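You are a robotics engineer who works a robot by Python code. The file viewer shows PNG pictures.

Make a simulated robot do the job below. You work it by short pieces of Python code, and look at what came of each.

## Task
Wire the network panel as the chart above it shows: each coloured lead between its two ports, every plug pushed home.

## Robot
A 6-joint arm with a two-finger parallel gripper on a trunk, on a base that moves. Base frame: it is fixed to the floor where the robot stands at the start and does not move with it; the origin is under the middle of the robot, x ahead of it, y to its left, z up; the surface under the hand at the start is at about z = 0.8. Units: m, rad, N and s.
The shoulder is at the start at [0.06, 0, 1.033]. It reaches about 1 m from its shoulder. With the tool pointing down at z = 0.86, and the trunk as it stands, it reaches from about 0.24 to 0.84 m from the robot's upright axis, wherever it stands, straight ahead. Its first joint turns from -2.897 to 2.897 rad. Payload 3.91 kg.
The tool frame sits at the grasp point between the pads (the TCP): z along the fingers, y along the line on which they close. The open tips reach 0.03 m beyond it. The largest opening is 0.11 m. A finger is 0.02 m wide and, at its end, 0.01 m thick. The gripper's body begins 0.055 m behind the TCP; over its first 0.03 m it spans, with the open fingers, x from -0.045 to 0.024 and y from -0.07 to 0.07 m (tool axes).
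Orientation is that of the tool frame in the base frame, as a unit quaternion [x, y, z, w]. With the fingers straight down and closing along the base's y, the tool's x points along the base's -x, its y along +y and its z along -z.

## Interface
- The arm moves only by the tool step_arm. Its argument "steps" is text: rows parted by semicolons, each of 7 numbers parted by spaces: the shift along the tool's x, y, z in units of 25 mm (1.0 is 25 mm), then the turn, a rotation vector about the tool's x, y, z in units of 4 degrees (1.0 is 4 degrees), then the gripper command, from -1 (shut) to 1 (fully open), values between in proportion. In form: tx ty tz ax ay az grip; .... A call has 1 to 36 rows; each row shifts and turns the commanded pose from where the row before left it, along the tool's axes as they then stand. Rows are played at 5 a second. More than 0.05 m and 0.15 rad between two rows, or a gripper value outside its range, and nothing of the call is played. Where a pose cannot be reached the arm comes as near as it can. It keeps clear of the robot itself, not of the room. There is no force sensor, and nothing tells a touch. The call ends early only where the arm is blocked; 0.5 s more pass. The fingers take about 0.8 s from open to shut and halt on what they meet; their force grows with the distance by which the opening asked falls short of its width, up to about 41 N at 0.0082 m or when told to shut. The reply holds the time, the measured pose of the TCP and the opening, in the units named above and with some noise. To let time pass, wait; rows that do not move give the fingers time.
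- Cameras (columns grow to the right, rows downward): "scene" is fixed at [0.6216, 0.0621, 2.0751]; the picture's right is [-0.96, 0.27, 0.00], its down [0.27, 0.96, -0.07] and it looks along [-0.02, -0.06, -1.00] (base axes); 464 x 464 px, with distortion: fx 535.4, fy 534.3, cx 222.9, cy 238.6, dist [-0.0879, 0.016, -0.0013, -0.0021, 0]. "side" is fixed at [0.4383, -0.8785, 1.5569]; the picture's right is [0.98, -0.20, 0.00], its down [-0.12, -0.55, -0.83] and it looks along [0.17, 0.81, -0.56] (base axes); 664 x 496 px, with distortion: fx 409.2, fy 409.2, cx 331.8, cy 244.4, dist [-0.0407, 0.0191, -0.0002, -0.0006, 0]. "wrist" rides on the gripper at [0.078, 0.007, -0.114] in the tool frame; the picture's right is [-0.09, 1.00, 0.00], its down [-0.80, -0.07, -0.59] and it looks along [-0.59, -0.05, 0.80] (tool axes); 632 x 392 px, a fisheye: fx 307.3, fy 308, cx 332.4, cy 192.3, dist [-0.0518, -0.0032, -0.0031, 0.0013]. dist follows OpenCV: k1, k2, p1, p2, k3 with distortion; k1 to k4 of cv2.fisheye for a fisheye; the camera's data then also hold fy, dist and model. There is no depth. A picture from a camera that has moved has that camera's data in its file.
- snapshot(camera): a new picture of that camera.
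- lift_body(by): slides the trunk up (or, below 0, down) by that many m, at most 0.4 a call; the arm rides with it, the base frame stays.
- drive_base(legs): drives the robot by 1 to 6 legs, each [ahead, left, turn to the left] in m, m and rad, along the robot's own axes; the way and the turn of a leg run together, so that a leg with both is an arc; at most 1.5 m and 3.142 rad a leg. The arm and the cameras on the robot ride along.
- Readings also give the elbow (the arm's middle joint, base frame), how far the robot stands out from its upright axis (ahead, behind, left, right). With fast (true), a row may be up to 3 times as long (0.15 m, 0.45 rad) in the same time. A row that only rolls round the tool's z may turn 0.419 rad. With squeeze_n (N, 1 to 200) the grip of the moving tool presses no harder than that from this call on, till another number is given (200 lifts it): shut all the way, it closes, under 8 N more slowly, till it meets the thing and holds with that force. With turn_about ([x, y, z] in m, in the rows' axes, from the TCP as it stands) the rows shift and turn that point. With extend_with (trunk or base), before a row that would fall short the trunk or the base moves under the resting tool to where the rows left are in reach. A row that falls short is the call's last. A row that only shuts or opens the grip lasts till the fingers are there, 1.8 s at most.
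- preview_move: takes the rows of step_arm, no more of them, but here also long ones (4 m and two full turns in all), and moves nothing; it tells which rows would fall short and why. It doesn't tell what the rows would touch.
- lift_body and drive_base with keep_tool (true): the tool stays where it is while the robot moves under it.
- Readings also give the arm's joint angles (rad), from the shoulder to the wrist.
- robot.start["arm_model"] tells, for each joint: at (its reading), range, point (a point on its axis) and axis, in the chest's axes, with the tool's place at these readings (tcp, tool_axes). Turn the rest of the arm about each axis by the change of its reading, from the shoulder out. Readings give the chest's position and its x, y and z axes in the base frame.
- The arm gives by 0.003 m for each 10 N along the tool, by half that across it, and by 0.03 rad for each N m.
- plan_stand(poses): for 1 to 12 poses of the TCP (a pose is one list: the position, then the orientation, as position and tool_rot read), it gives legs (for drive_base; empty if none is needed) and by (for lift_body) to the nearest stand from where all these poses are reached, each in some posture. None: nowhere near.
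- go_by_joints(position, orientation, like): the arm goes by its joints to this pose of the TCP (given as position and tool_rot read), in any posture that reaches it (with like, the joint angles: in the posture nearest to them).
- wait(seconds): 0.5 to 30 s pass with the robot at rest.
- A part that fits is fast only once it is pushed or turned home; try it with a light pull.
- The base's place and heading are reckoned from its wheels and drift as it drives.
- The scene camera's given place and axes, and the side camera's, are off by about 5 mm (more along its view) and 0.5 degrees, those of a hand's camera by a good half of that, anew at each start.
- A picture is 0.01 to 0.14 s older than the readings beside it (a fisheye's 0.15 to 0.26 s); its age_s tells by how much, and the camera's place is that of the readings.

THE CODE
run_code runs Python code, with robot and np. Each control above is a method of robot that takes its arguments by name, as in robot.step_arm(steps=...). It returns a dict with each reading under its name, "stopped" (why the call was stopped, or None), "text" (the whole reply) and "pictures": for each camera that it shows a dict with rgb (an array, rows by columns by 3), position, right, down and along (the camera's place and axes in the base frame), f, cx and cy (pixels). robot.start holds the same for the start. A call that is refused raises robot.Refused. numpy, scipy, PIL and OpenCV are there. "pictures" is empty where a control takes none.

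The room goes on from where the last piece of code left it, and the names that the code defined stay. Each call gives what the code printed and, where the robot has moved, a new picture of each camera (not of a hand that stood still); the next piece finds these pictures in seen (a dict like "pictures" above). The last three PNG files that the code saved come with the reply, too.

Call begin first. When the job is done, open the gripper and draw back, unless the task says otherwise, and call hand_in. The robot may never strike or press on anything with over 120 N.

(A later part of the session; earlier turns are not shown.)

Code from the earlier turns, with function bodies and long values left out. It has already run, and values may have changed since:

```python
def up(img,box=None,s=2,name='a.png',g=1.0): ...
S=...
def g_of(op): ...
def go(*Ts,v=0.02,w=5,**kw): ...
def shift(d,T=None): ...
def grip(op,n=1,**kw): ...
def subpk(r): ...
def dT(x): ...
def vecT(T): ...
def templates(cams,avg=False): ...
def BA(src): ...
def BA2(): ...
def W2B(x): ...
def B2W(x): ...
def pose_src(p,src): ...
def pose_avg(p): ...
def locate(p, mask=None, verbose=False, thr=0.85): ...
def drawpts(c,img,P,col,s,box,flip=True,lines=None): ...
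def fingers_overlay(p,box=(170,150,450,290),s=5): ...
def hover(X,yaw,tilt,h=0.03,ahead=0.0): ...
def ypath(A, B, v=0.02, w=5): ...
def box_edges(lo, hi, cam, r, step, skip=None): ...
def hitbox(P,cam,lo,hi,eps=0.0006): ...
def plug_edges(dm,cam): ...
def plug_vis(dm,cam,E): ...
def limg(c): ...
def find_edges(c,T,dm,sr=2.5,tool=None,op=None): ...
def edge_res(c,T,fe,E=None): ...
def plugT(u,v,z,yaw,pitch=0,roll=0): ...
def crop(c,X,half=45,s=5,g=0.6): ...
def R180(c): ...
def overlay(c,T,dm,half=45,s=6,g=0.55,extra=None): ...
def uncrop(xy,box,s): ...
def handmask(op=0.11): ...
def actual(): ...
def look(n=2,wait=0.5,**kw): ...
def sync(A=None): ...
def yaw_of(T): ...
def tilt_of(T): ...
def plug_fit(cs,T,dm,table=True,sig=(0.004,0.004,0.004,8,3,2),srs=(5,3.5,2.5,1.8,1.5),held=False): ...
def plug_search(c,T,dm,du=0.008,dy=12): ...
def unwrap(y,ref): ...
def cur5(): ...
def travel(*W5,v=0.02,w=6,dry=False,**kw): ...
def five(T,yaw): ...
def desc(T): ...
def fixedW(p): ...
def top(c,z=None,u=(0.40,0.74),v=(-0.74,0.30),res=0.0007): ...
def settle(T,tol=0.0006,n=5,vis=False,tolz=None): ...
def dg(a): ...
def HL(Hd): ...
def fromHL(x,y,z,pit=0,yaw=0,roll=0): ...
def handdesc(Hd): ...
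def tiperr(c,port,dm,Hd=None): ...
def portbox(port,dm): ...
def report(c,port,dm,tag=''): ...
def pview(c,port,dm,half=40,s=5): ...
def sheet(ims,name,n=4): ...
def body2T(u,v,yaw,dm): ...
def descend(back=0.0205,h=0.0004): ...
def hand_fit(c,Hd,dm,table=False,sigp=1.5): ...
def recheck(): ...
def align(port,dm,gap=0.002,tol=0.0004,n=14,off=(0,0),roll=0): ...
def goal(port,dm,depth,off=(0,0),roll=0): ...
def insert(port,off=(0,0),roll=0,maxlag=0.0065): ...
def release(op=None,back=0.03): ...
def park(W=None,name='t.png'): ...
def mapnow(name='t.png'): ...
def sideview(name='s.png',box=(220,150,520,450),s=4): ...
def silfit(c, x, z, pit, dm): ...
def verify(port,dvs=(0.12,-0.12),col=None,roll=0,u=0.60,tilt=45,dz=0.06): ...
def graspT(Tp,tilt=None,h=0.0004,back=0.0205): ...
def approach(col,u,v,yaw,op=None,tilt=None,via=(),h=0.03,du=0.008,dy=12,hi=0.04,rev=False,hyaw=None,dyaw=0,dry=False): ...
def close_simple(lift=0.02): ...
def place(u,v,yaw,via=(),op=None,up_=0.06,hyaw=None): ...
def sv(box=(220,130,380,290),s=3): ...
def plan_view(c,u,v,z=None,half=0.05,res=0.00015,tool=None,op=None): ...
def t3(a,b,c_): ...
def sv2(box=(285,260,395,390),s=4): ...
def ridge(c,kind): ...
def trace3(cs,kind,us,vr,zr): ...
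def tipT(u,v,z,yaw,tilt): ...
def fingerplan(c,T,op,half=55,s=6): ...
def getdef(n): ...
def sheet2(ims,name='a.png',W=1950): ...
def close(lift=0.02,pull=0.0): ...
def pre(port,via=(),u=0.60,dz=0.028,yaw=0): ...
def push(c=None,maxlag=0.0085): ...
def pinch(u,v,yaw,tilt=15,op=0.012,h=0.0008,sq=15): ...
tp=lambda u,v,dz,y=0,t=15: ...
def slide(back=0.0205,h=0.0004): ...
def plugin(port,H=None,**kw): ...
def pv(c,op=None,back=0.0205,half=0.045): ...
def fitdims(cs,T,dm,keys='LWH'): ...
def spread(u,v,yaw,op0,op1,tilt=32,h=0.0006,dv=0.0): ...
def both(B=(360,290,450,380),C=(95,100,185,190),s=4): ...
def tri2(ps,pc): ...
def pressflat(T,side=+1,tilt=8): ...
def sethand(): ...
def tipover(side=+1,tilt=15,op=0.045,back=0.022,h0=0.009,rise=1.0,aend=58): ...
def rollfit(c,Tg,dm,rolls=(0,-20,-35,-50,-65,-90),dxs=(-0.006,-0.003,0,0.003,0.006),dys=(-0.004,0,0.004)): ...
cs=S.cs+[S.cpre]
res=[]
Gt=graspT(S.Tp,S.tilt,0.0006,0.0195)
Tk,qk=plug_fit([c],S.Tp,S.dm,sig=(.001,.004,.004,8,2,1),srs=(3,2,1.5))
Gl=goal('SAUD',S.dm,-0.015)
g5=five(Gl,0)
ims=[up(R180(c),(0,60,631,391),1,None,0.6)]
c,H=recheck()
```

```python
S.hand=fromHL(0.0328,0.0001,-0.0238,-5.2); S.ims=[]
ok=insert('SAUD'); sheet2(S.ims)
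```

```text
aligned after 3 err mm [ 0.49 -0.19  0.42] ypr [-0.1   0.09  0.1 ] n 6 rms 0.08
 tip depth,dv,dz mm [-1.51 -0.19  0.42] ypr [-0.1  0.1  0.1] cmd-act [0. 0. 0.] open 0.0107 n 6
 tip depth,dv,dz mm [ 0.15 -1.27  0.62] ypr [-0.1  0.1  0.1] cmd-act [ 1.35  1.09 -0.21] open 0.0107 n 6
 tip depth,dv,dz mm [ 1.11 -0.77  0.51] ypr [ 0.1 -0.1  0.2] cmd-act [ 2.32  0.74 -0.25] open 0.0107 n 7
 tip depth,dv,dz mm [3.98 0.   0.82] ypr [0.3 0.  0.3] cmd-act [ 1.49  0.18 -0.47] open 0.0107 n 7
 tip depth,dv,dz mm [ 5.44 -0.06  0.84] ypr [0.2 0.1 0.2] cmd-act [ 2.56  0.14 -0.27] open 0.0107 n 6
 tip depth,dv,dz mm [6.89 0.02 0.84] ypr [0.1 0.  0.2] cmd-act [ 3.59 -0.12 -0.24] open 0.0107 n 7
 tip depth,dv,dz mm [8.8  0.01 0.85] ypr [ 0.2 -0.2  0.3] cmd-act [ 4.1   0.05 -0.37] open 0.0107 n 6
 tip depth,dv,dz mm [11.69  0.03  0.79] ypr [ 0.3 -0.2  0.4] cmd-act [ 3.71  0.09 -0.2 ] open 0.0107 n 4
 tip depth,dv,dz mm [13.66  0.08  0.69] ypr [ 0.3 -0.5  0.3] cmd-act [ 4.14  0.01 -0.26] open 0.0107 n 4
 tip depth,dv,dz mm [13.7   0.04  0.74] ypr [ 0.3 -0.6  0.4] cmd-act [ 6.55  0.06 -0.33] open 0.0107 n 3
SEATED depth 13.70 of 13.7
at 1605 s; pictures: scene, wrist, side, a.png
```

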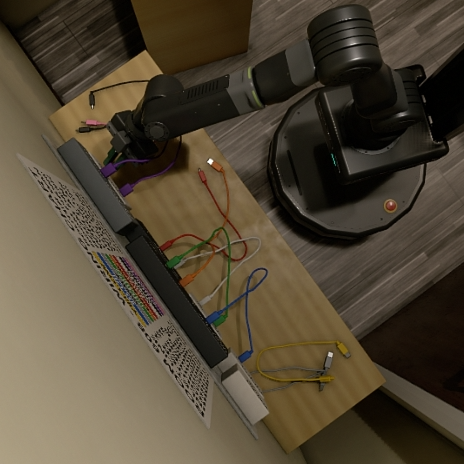

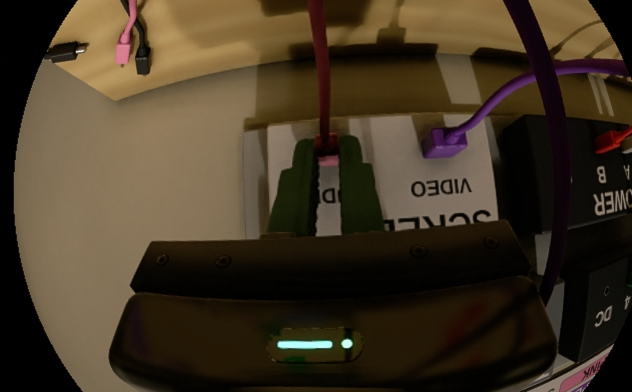

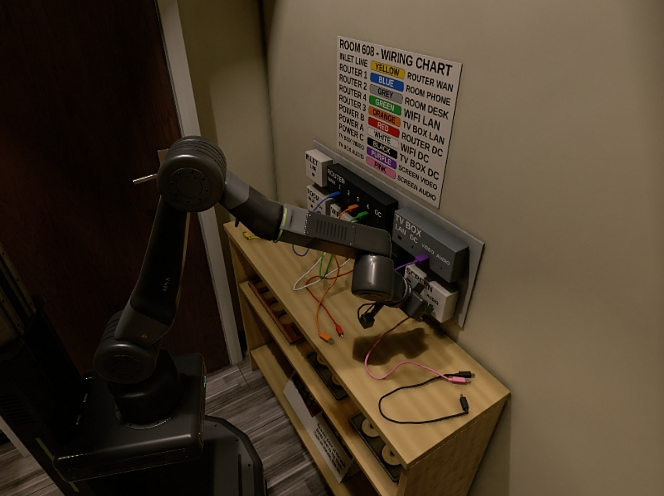

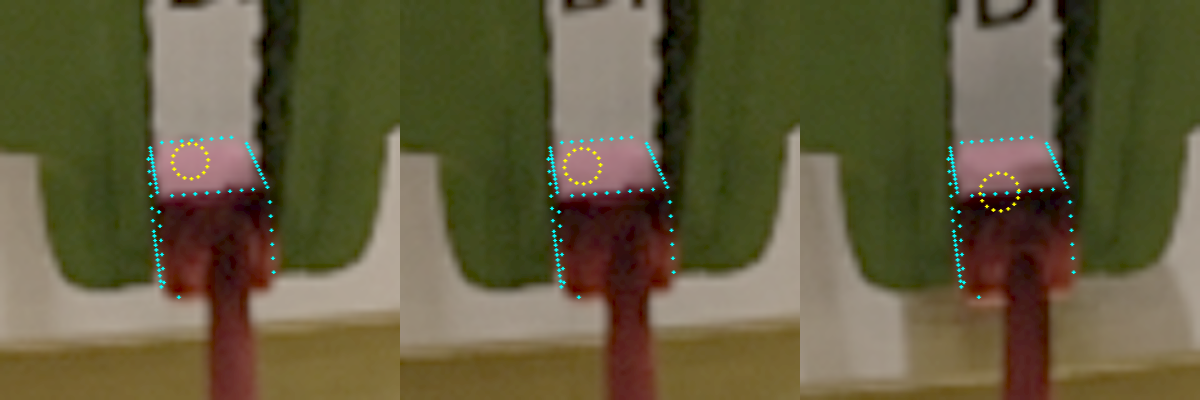

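```python
S.ims=[]; print(release(back=0.025))
sync(); go(shift([-0.012,0,0.005])); A5=cur5(); travel([A5[0],-0.60,A5[2]+0.01,0,45],[0.57,-0.64,0.96,0,10],v=0.008,grip=1.0)
c=look(3)
sheet2([plan_view(c,0.60,-0.61,z=S.zt+0.006,half=0.11,res=0.0003),S.ims[0],sv((340,240,500,430),3)])
```

```text
pull tip depth,dv,dz mm [13.65  0.04  0.78] ypr [0.2 0.1 0.3] cmd-act [-0.96 -0.08  0.53] open 0.0107 n 3
push tip depth,dv,dz mm [13.46  0.01  0.72] ypr [ 0.1 -0.3  0.3] cmd-act [ 4.56 -0.03 -0.26] open 0.0107 n 4
True
at 1617 s; pictures: scene, wrist, side, a.png
```

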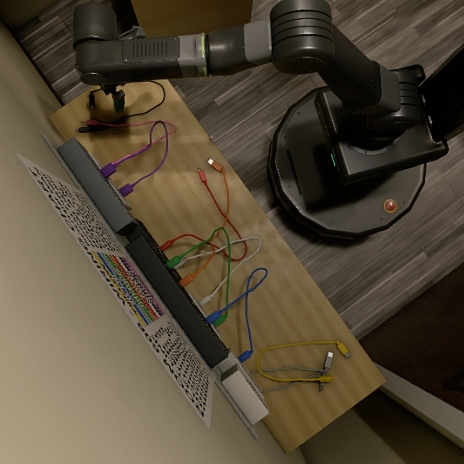

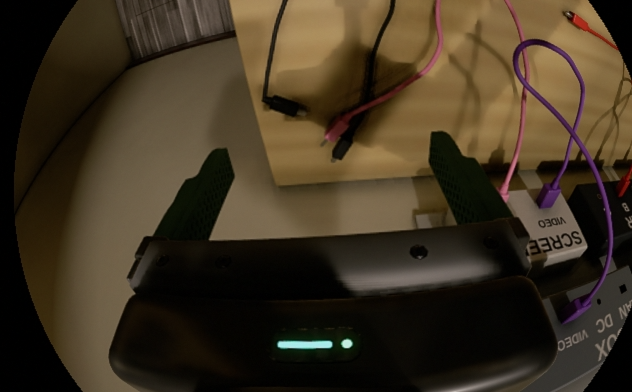

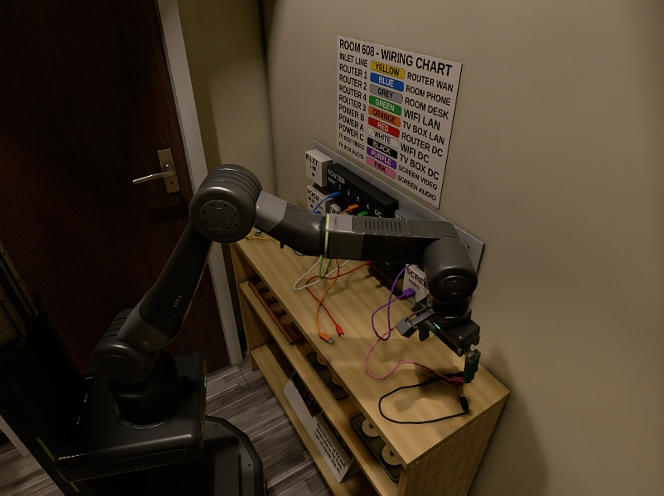

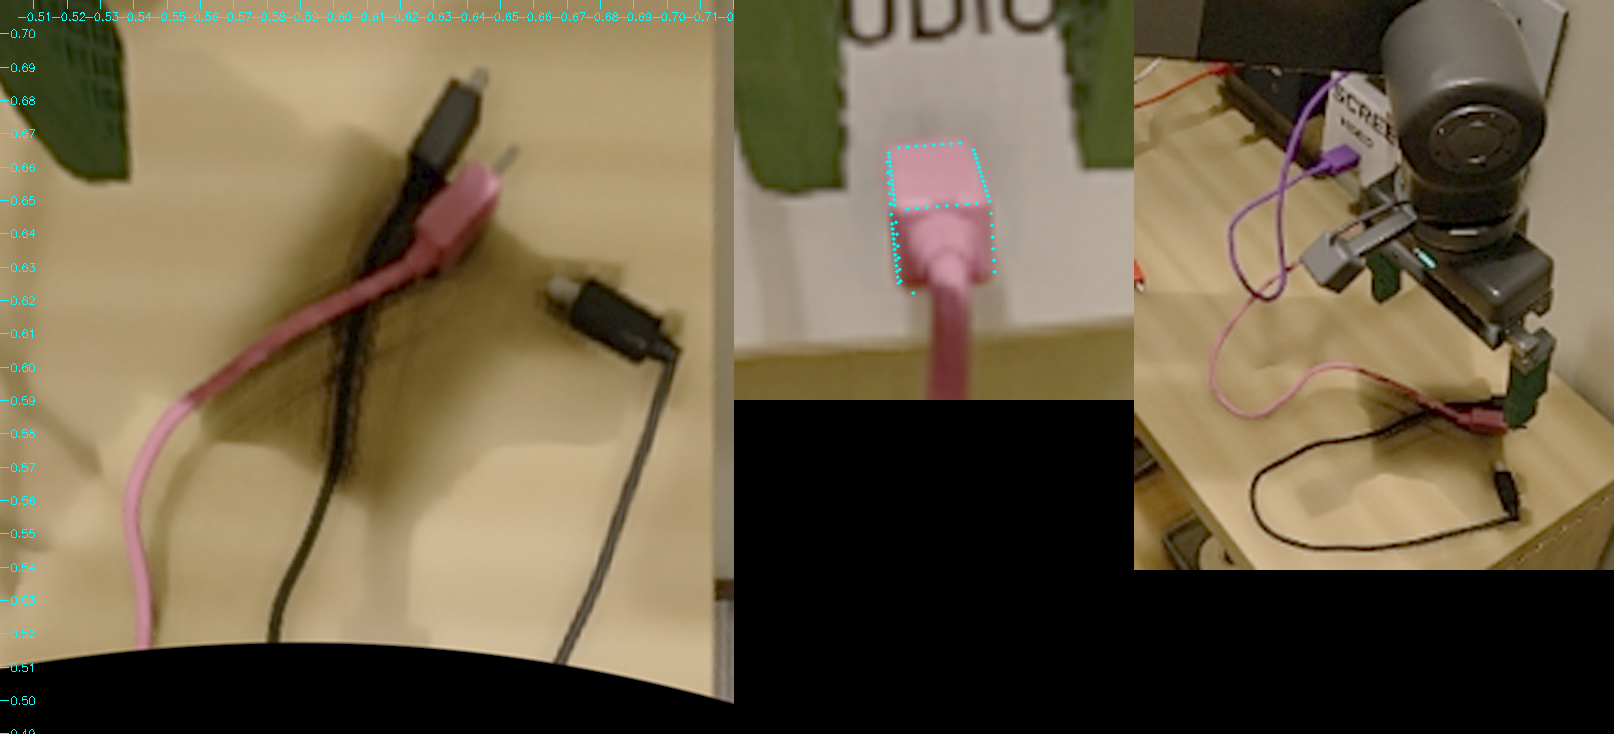

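```python
Tg=tipT(0.607,-0.592,S.zt+0.0075,-55,5)
sync(); travel(five(shift([0,0,0.08],Tg),-55),five(shift([0,0,0.035],Tg),-55),v=0.01,grip=g_of(0.022)); c2=look(2)
sheet2([plan_view(c2,0.615,-0.60,z=S.zt+0.012,half=0.05,res=0.0002,tool=Tg,op=0.022),plan_view(c,0.615,-0.60,z=S.zt+0.012,half=0.05,res=0.0002,tool=Tg,op=0.022),fingerplan(c2,Tg,0.022,half=50,s=5)])
```

```text
at 1621 s; pictures: scene, wrist, side, a.png
```

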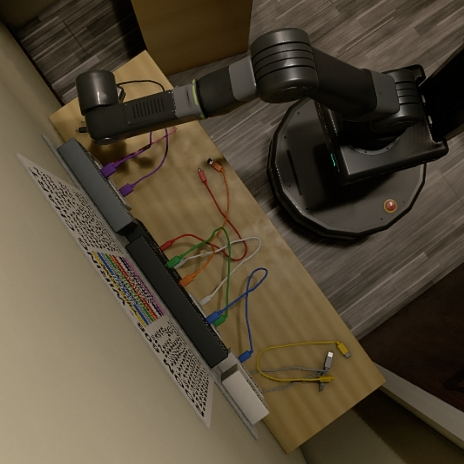

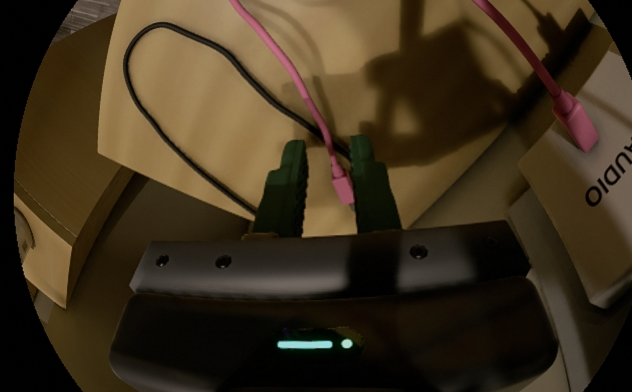

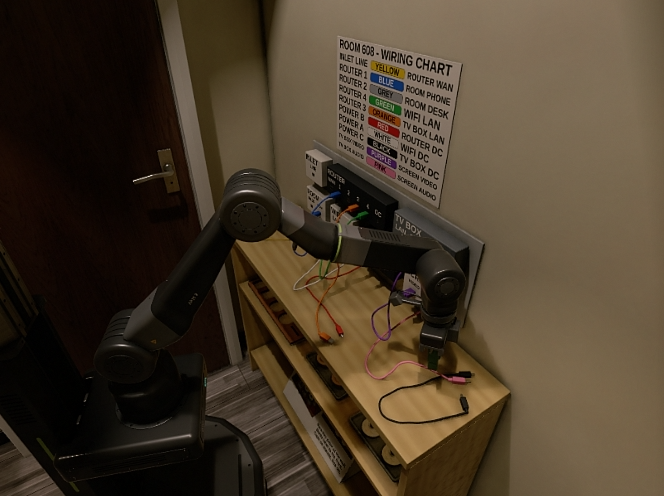

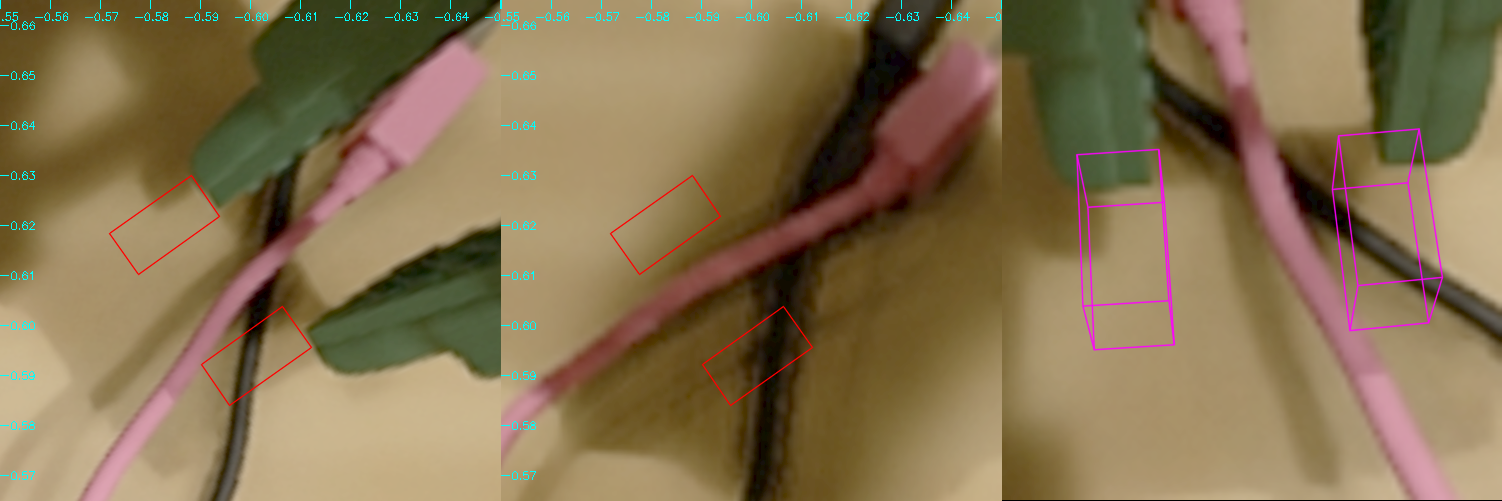

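```python
pinch(0.606,-0.594,-52,tilt=5,op=0.022,h=0.008)
tp=lambda u,v,dz,y=0,t=5: five(tipT(u,v,S.zt+dz,y,t),y)
B=(380,310,500,430); ims=[]
travel(tp(0.60,-0.598,0.05,-45),tp(0.575,-0.63,0.075,-15),tp(0.56,-0.648,0.06,0),v=0.006,w=4); S.r=robot.wait(seconds=0.5); ims.append(sv(B,3))
travel(tp(0.548,-0.648,0.04,0),tp(0.525,-0.648,0.018,0),tp(0.512,-0.648,0.008,0),v=0.004,fmin=-0.003); ims.append(sv(B,3))
grip(0.02,squeeze_n=200); sync(); go(shift([0,0,0.07]),v=0.01,fmin=-0.003,grip=g_of(0.06)); c=look(2); ims.append(sv(B,3))
sheet2(ims+[plan_view(c,0.58,-0.63,z=S.zt+0.008,half=0.08,res=0.00025)])
```

```text
pinch err [ 0.97 -0.96 -0.2 ] opening 0.0037
at 1639 s; pictures: scene, wrist, side, a.png
```

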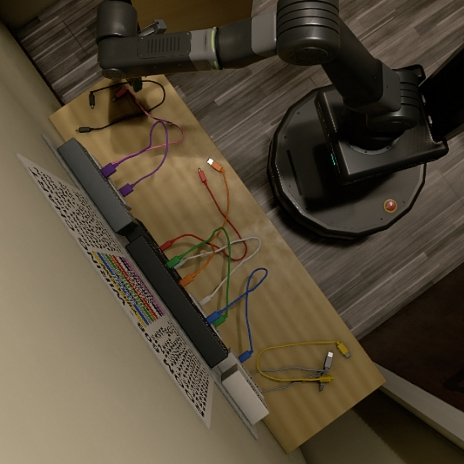

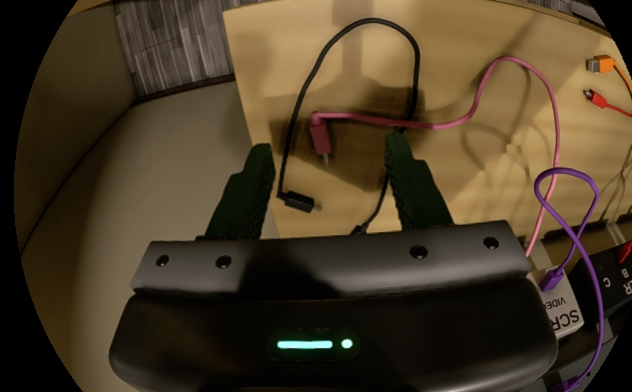

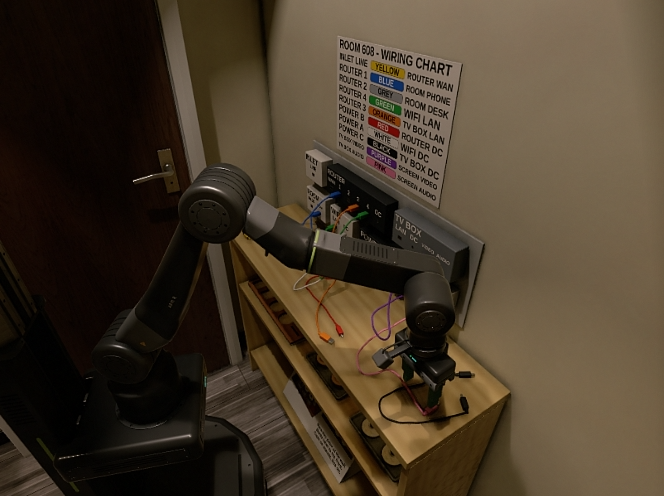

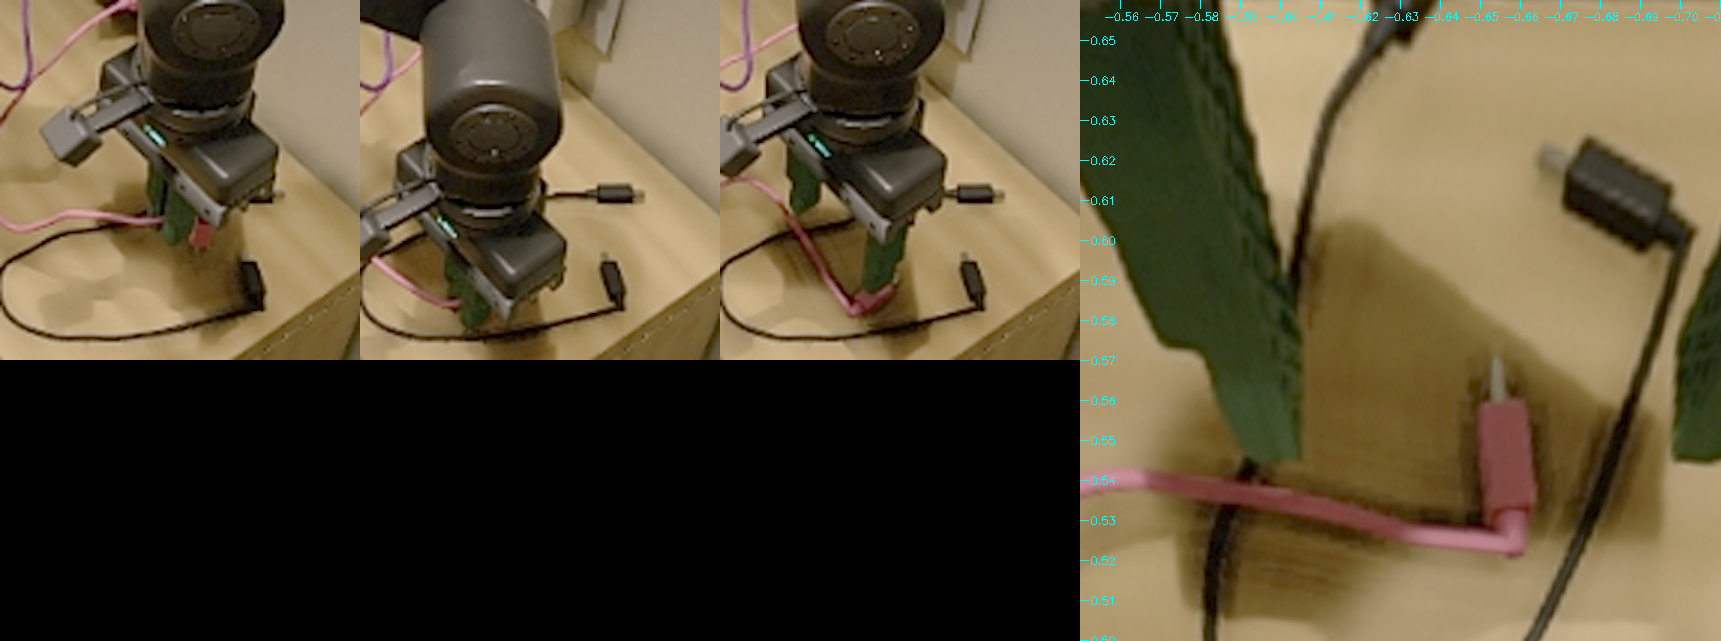

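```python
c=approach('pink',0.5455,-0.6565,3,op=0.017,du=0.005,dy=6,hi=0.015)
im=pv(c); descend(); close(); sethand(); ims=[im]+S.ims[-3:]
c,H=pre('TAUD',via=[[0.53,-0.65,0.95,0,32],[0.58,-0.60,1.06,0,32]])
sheet2(ims+S.ims[1:]+[sv((340,220,500,380),3)])
```

```text
found [ 0.5582 -0.6551  0.8067] ypr [ 5.3 -0.3  0.1] q 47
low [ 0.5576 -0.6551  0.8066] ypr [ 5.4 -0.9  0.4] q 83
at grasp, err mm [-1.24  0.82 -0.05]
pre [ 0.5579 -0.6552  0.8069] ypr [ 5.  -1.3 -3.1] q 42
open  [ 0.0291 -0.0011 -0.0253] ypr [-0.4 -1.2 -3.2]
shut  [ 0.0305  0.     -0.0255] ypr [-0.  -0.8  0. ] q 38 opening 0.0107
lift  [ 0.0304 -0.0001 -0.0254] ypr [-0.  -1.1  0. ] q 41 opening 0.0107
use   [ 0.0305  0.0001 -0.0255] ypr [ 0. -1.  0.]
held  [ 0.0304  0.0001 -0.0254] ypr [-0.  -0.8  0. ] q 34 opening 0.0107
at 1658 s; pictures: scene, wrist, side, a.png
```

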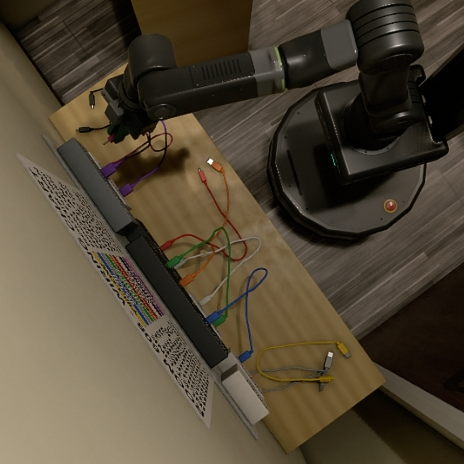

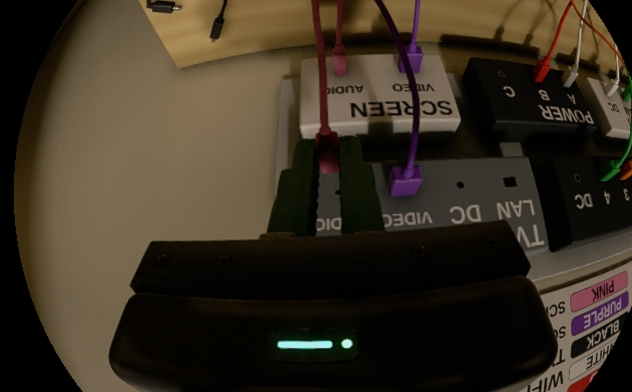

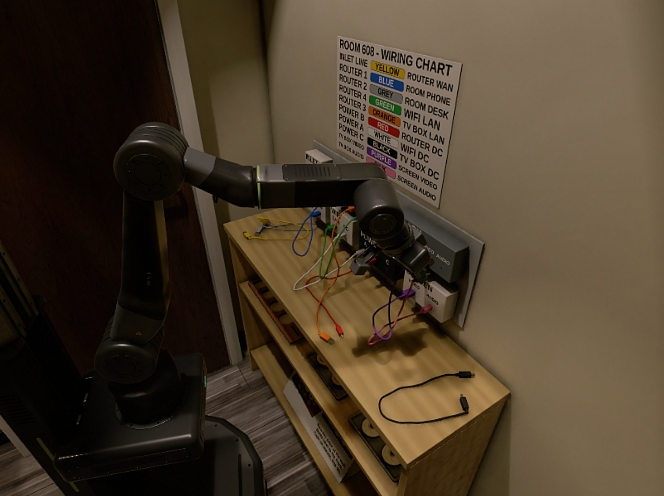

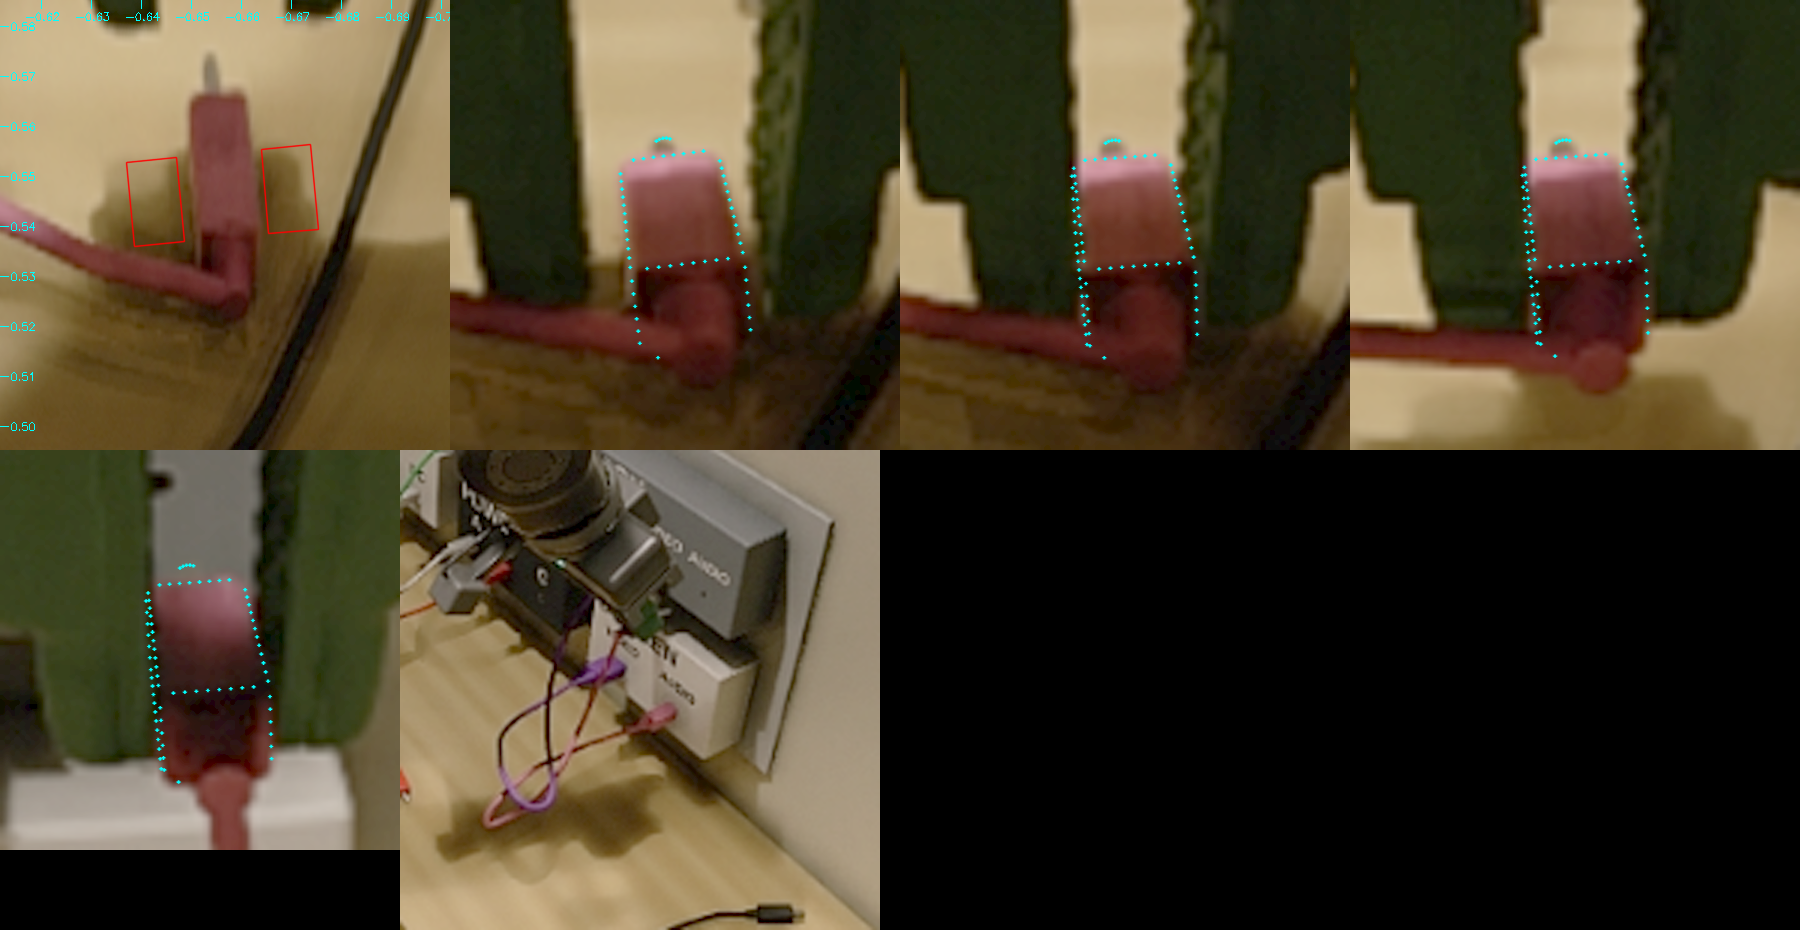

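```python
S.hand=fromHL(0.030,0.0001,-0.0254,-0.8); S.ims=[]
ok=plugin('TAUD'); sheet2(S.ims)
```

```text
aligned after 8 err mm [0.37 0.09 0.1 ] ypr [ 0.12 -0.12 -0.13] n 8 rms 0.11
 tip depth,dv,dz mm [-1.63  0.09  0.1 ] ypr [ 0.1 -0.1 -0.1] cmd-act [0. 0. 0.] open 0.0107 n 8
 tip depth,dv,dz mm [ 1.   -0.27 -0.03] ypr [ 0.2 -0.2 -0. ] cmd-act [0.46 0.48 0.05] open 0.0107 n 8
 tip depth,dv,dz mm [ 2.93  0.04 -0.46] ypr [ 0.3 -0.4 -0. ] cmd-act [0.43 0.22 0.31] open 0.0107 n 7
 tip depth,dv,dz mm [ 4.81  0.07 -0.43] ypr [ 0.2 -0.4 -0.1] cmd-act [1.05 0.11 0.29] open 0.0107 n 7
 tip depth,dv,dz mm [ 6.84  0.06 -0.49] ypr [ 0.3 -0.6 -0. ] cmd-act [1.43 0.19 0.11] open 0.0107 n 7
 tip depth,dv,dz mm [ 7.87  0.04 -0.53] ypr [ 0.4 -0.6  0. ] cmd-act [2.92 0.21 0.14] open 0.0107 n 7
 tip depth,dv,dz mm [ 8.33  0.08 -0.45] ypr [ 0.2 -0.7 -0.1] cmd-act [ 4.9  -0.14 -0.08] open 0.0107 n 7
 tip depth,dv,dz mm [10.93  0.01 -0.45] ypr [ 0.4 -0.5  0. ] cmd-act [4.91 0.2  0.11] open 0.0107 n 7
 tip depth,dv,dz mm [13.05  0.05 -0.4 ] ypr [ 0.3 -0.7  0. ] cmd-act [ 5.2   0.06 -0.1 ] open 0.0107 n 7
 tip depth,dv,dz mm [13.27  0.08 -0.45] ypr [ 0.4 -1.2  0.1] cmd-act [ 7.25  0.05 -0.42] open 0.0107 n 7
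SEATED depth 13.27 of 13.7
pull tip depth,dv,dz mm [13.07  0.04 -0.31] ypr [ 0.1 -0.3 -0.1] cmd-act [-0.64 -0.29  0.65] open 0.0107 n 7
push tip depth,dv,dz mm [13.06  0.03 -0.36] ypr [ 0.2 -0.5 -0. ] cmd-act [ 4.41  0.08 -0.14] open 0.0107 n 7
released True
at 1687 s; pictures: scene, wrist, side, a.png
```

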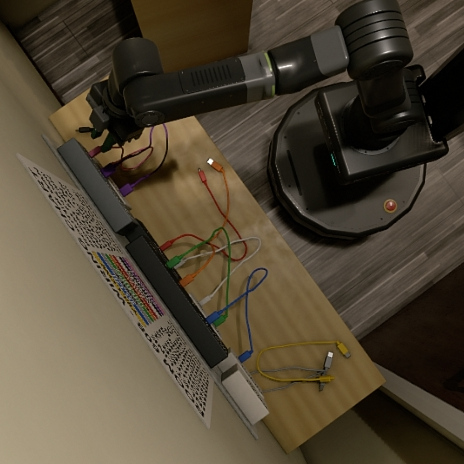

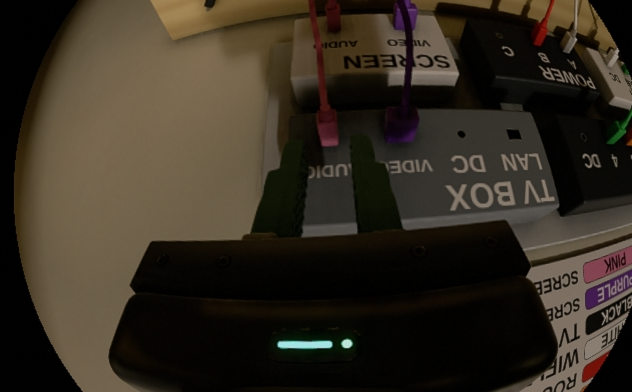

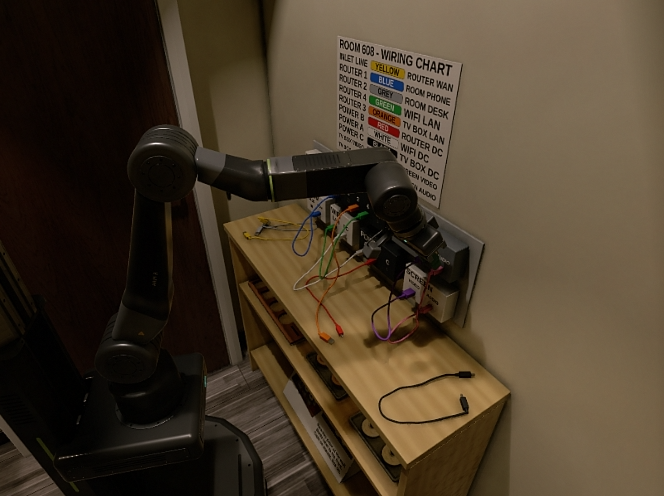

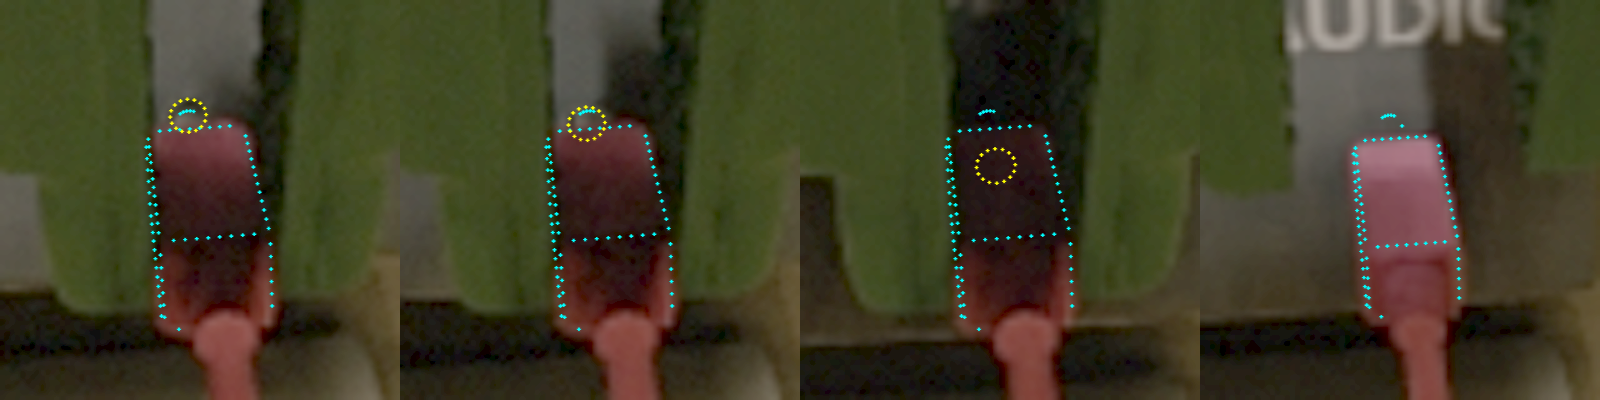

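```python
sync(); go(shift([-0.025,-0.02,0.04]))
c=approach('black',0.671,-0.632,-28,op=0.021,via=[[0.60,-0.63,1.08,0,32],[0.62,-0.635,0.95,-20,32]],du=0.007,dy=8)
sheet2([pv(c),S.ims[0],sv((340,240,500,400),3)])
```

```text
found [ 0.6795 -0.6388  0.8067] ypr [-31.7  -2.8   1. ] q 48
at 1693 s; pictures: scene, wrist, side, a.png
```

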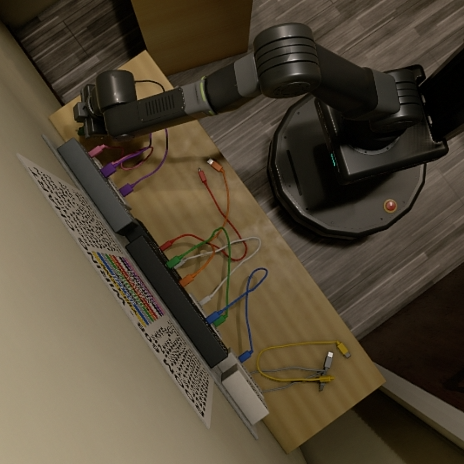

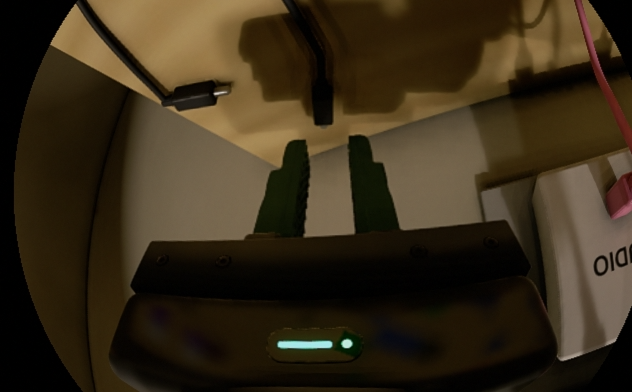

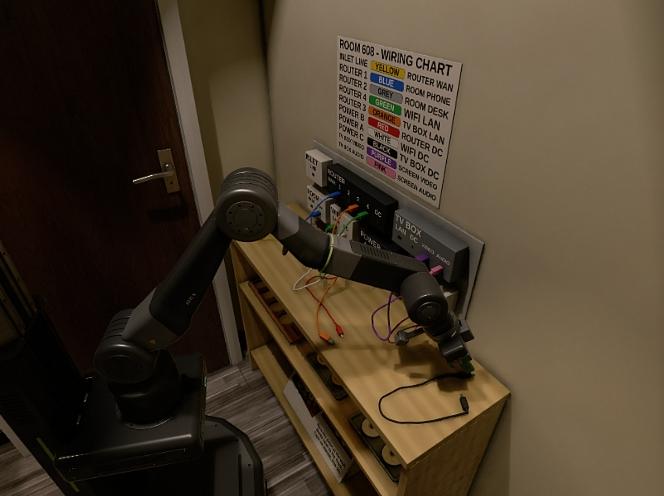

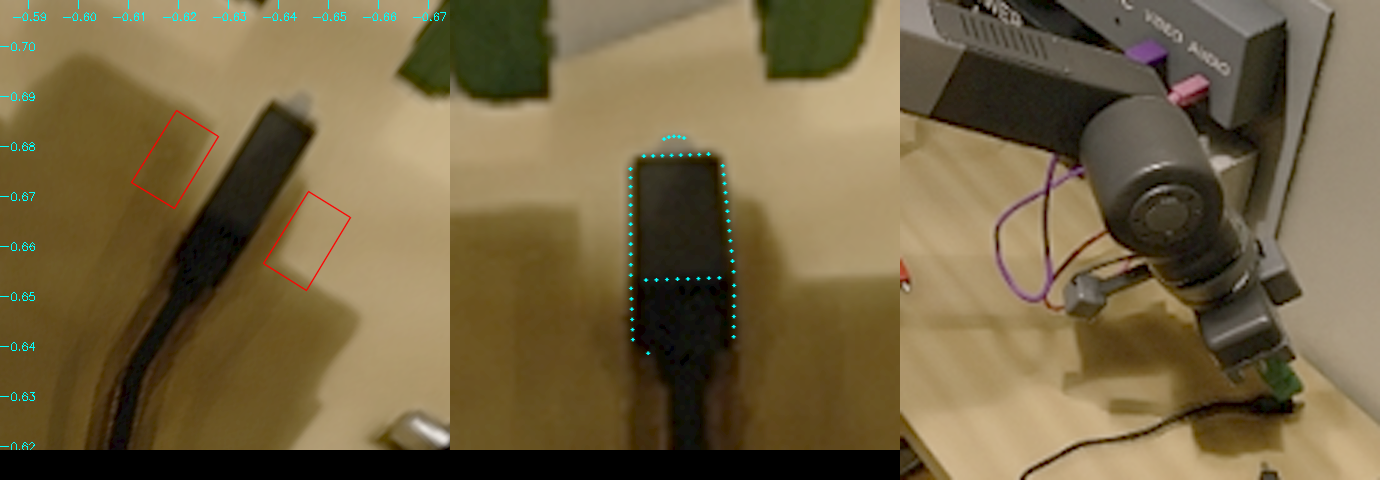

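```python
descend(); close(); sethand(); ims=S.ims[-3:]
B=(320,230,500,440)
sync(); travel([0.60,-0.63,0.90,-10,32],[0.47,-0.61,0.97,10,32],[0.43,-0.48,0.99,20,32],v=0.012); ims.append(sv(B,2))
c,H=pre('PC',via=[[0.45,-0.34,0.97,10,32],[0.53,-0.326,0.93,0,32]]); ims.append(sv(B,2))
sheet2(ims+S.ims[1:])
```

```text
low [ 0.6793 -0.639   0.8067] ypr [-32.5  -4.8  -0.9] q 87
at grasp, err mm [0.08 0.17 0.96]
pre [ 0.6795 -0.6392  0.8069] ypr [-32.6  -2.3  -2.7] q 55
open  [ 0.0285 -0.0006 -0.0264] ypr [-0.3 -2.3 -2.9]
shut  [ 0.0309  0.0002 -0.0272] ypr [ 0.  -2.9 -0. ] q 31 opening 0.0105
lift  [ 0.0309  0.0001 -0.0273] ypr [ 0.  -2.8 -0. ] q 28 opening 0.0105
use   [ 0.0309  0.0001 -0.0272] ypr [ 0.  -2.9  0. ]
held  [ 0.0309  0.0001 -0.0272] ypr [-0.  -2.4 -0. ] q 25 opening 0.0105
at 1716 s; pictures: scene, wrist, side, a.png
```

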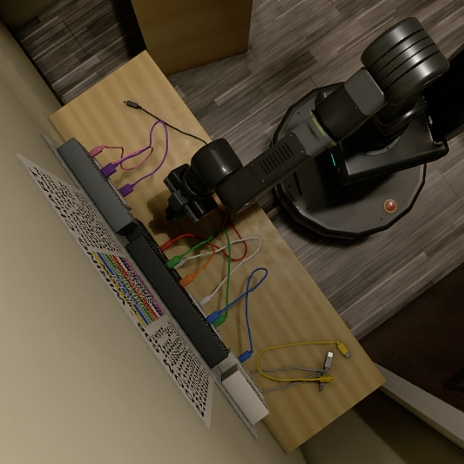

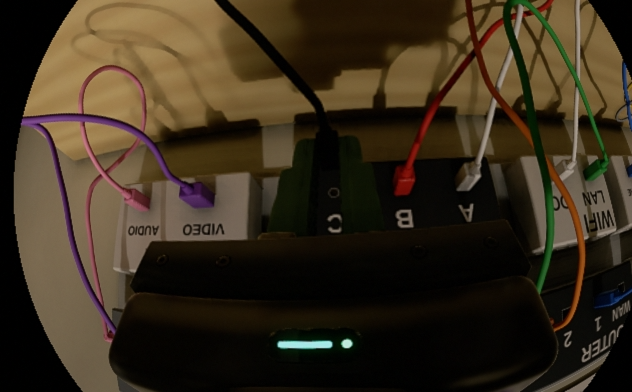

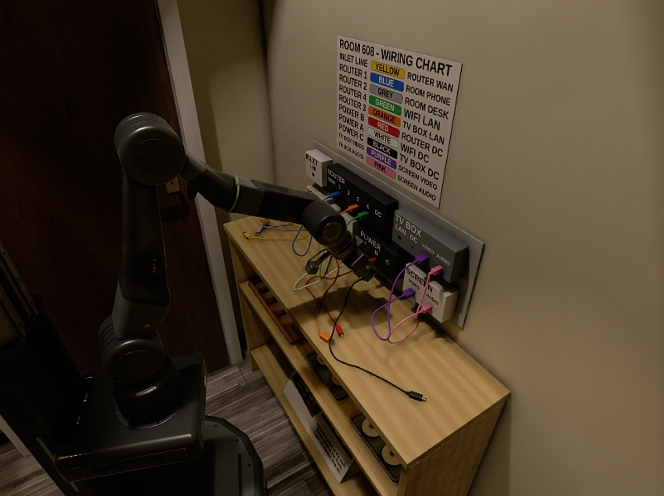

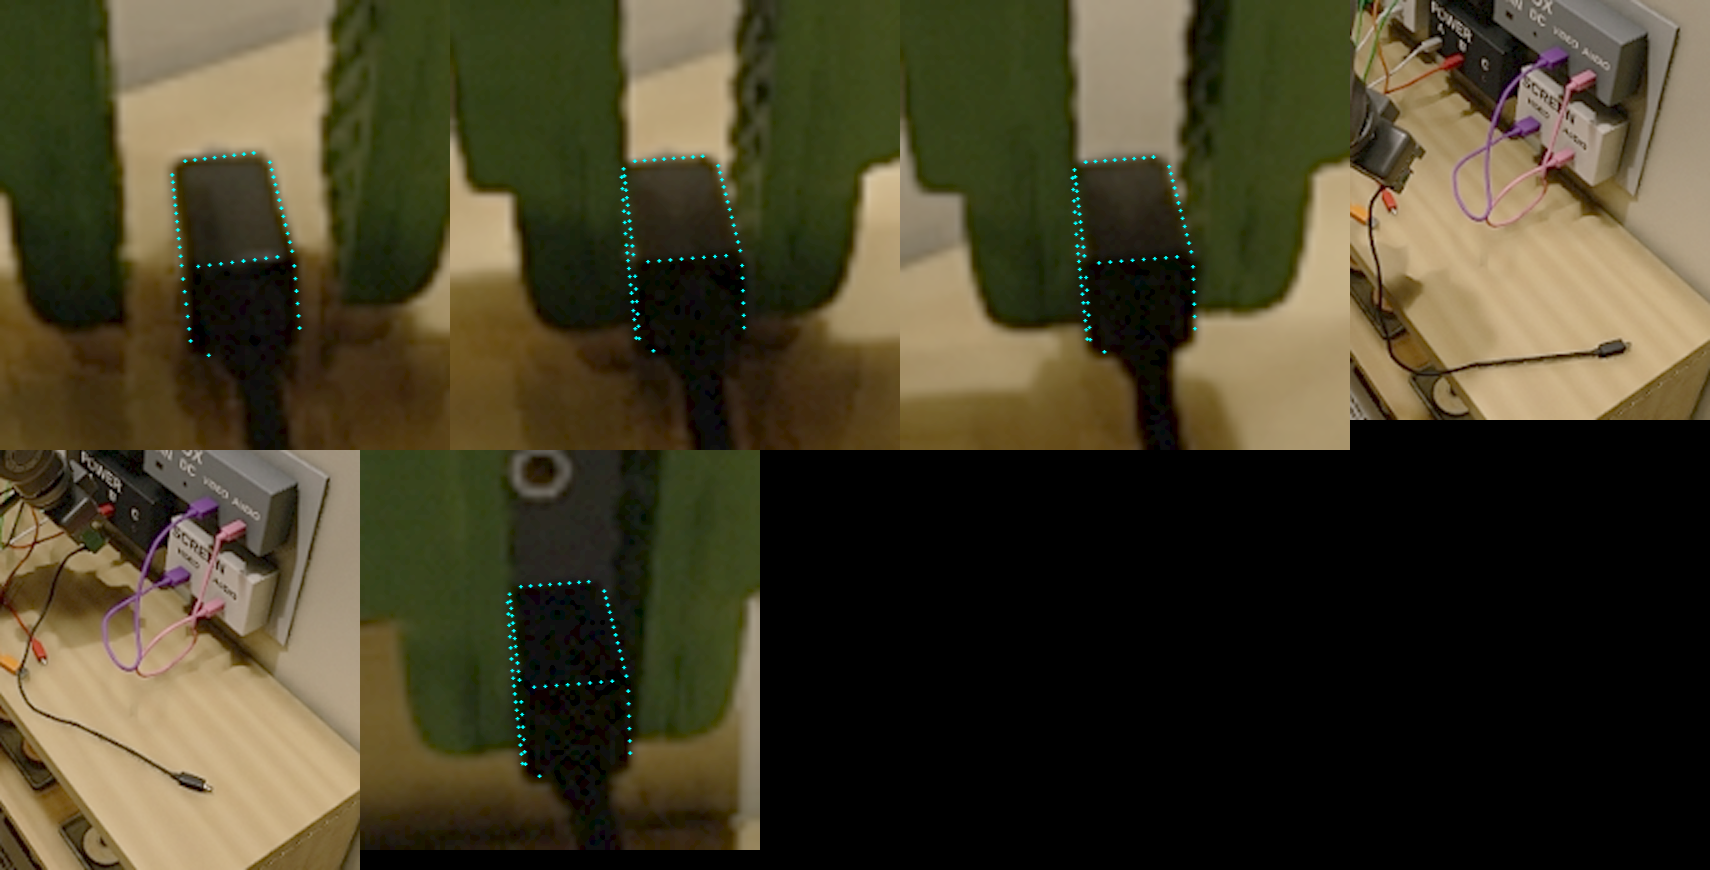

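```python
S.hand=fromHL(0.0298,0.0001,-0.0267,-2.6); S.ims=[]
ok=plugin('PC'); sheet2(S.ims)
if ok: sync(); go(shift([-0.04,0,0.05])); travel([0.45,-0.32,1.08,0,25]); park()
```

```text
aligned after 2 err mm [-0.27 -0.35 -0.15] ypr [ 0.3  -0.41  0.15] n 6 rms 0.13
 tip depth,dv,dz mm [-2.27 -0.35 -0.15] ypr [ 0.3 -0.4  0.2] cmd-act [0. 0. 0.] open 0.0105 n 6
 tip depth,dv,dz mm [0.19 0.02 0.46] ypr [ 0.3 -0.6  0.2] cmd-act [ 1.21 -0.32 -0.75] open 0.0105 n 6
 tip depth,dv,dz mm [1.44 0.02 0.43] ypr [ 0.5 -0.6  0.3] cmd-act [ 1.97 -0.19 -0.73] open 0.0105 n 6
 tip depth,dv,dz mm [ 1.83 -0.01  0.46] ypr [ 0.5 -0.7  0.3] cmd-act [ 3.56 -0.13 -0.78] open 0.0105 n 6
 tip depth,dv,dz mm [2.93 0.01 0.44] ypr [ 0.4 -0.9  0.3] cmd-act [ 4.36 -0.22 -0.9 ] open 0.0105 n 6
 tip depth,dv,dz mm [ 3.71 -0.07  0.47] ypr [ 0.7 -1.   0.4] cmd-act [ 6.05  0.09 -1.  ] open 0.0105 n 5
 tip depth,dv,dz mm [ 7.48 -0.04  0.53] ypr [ 0.6 -0.9  0.3] cmd-act [ 4.82 -0.09 -0.69] open 0.0105 n 5
 tip depth,dv,dz mm [ 7.59 -0.02  0.5 ] ypr [ 0.3 -1.5  0.3] cmd-act [ 6.92 -0.25 -0.89] open 0.0105 n 5
NOT SEATED depth 7.59 of 9.5
at 1729 s; pictures: scene, wrist, side, a.png
```

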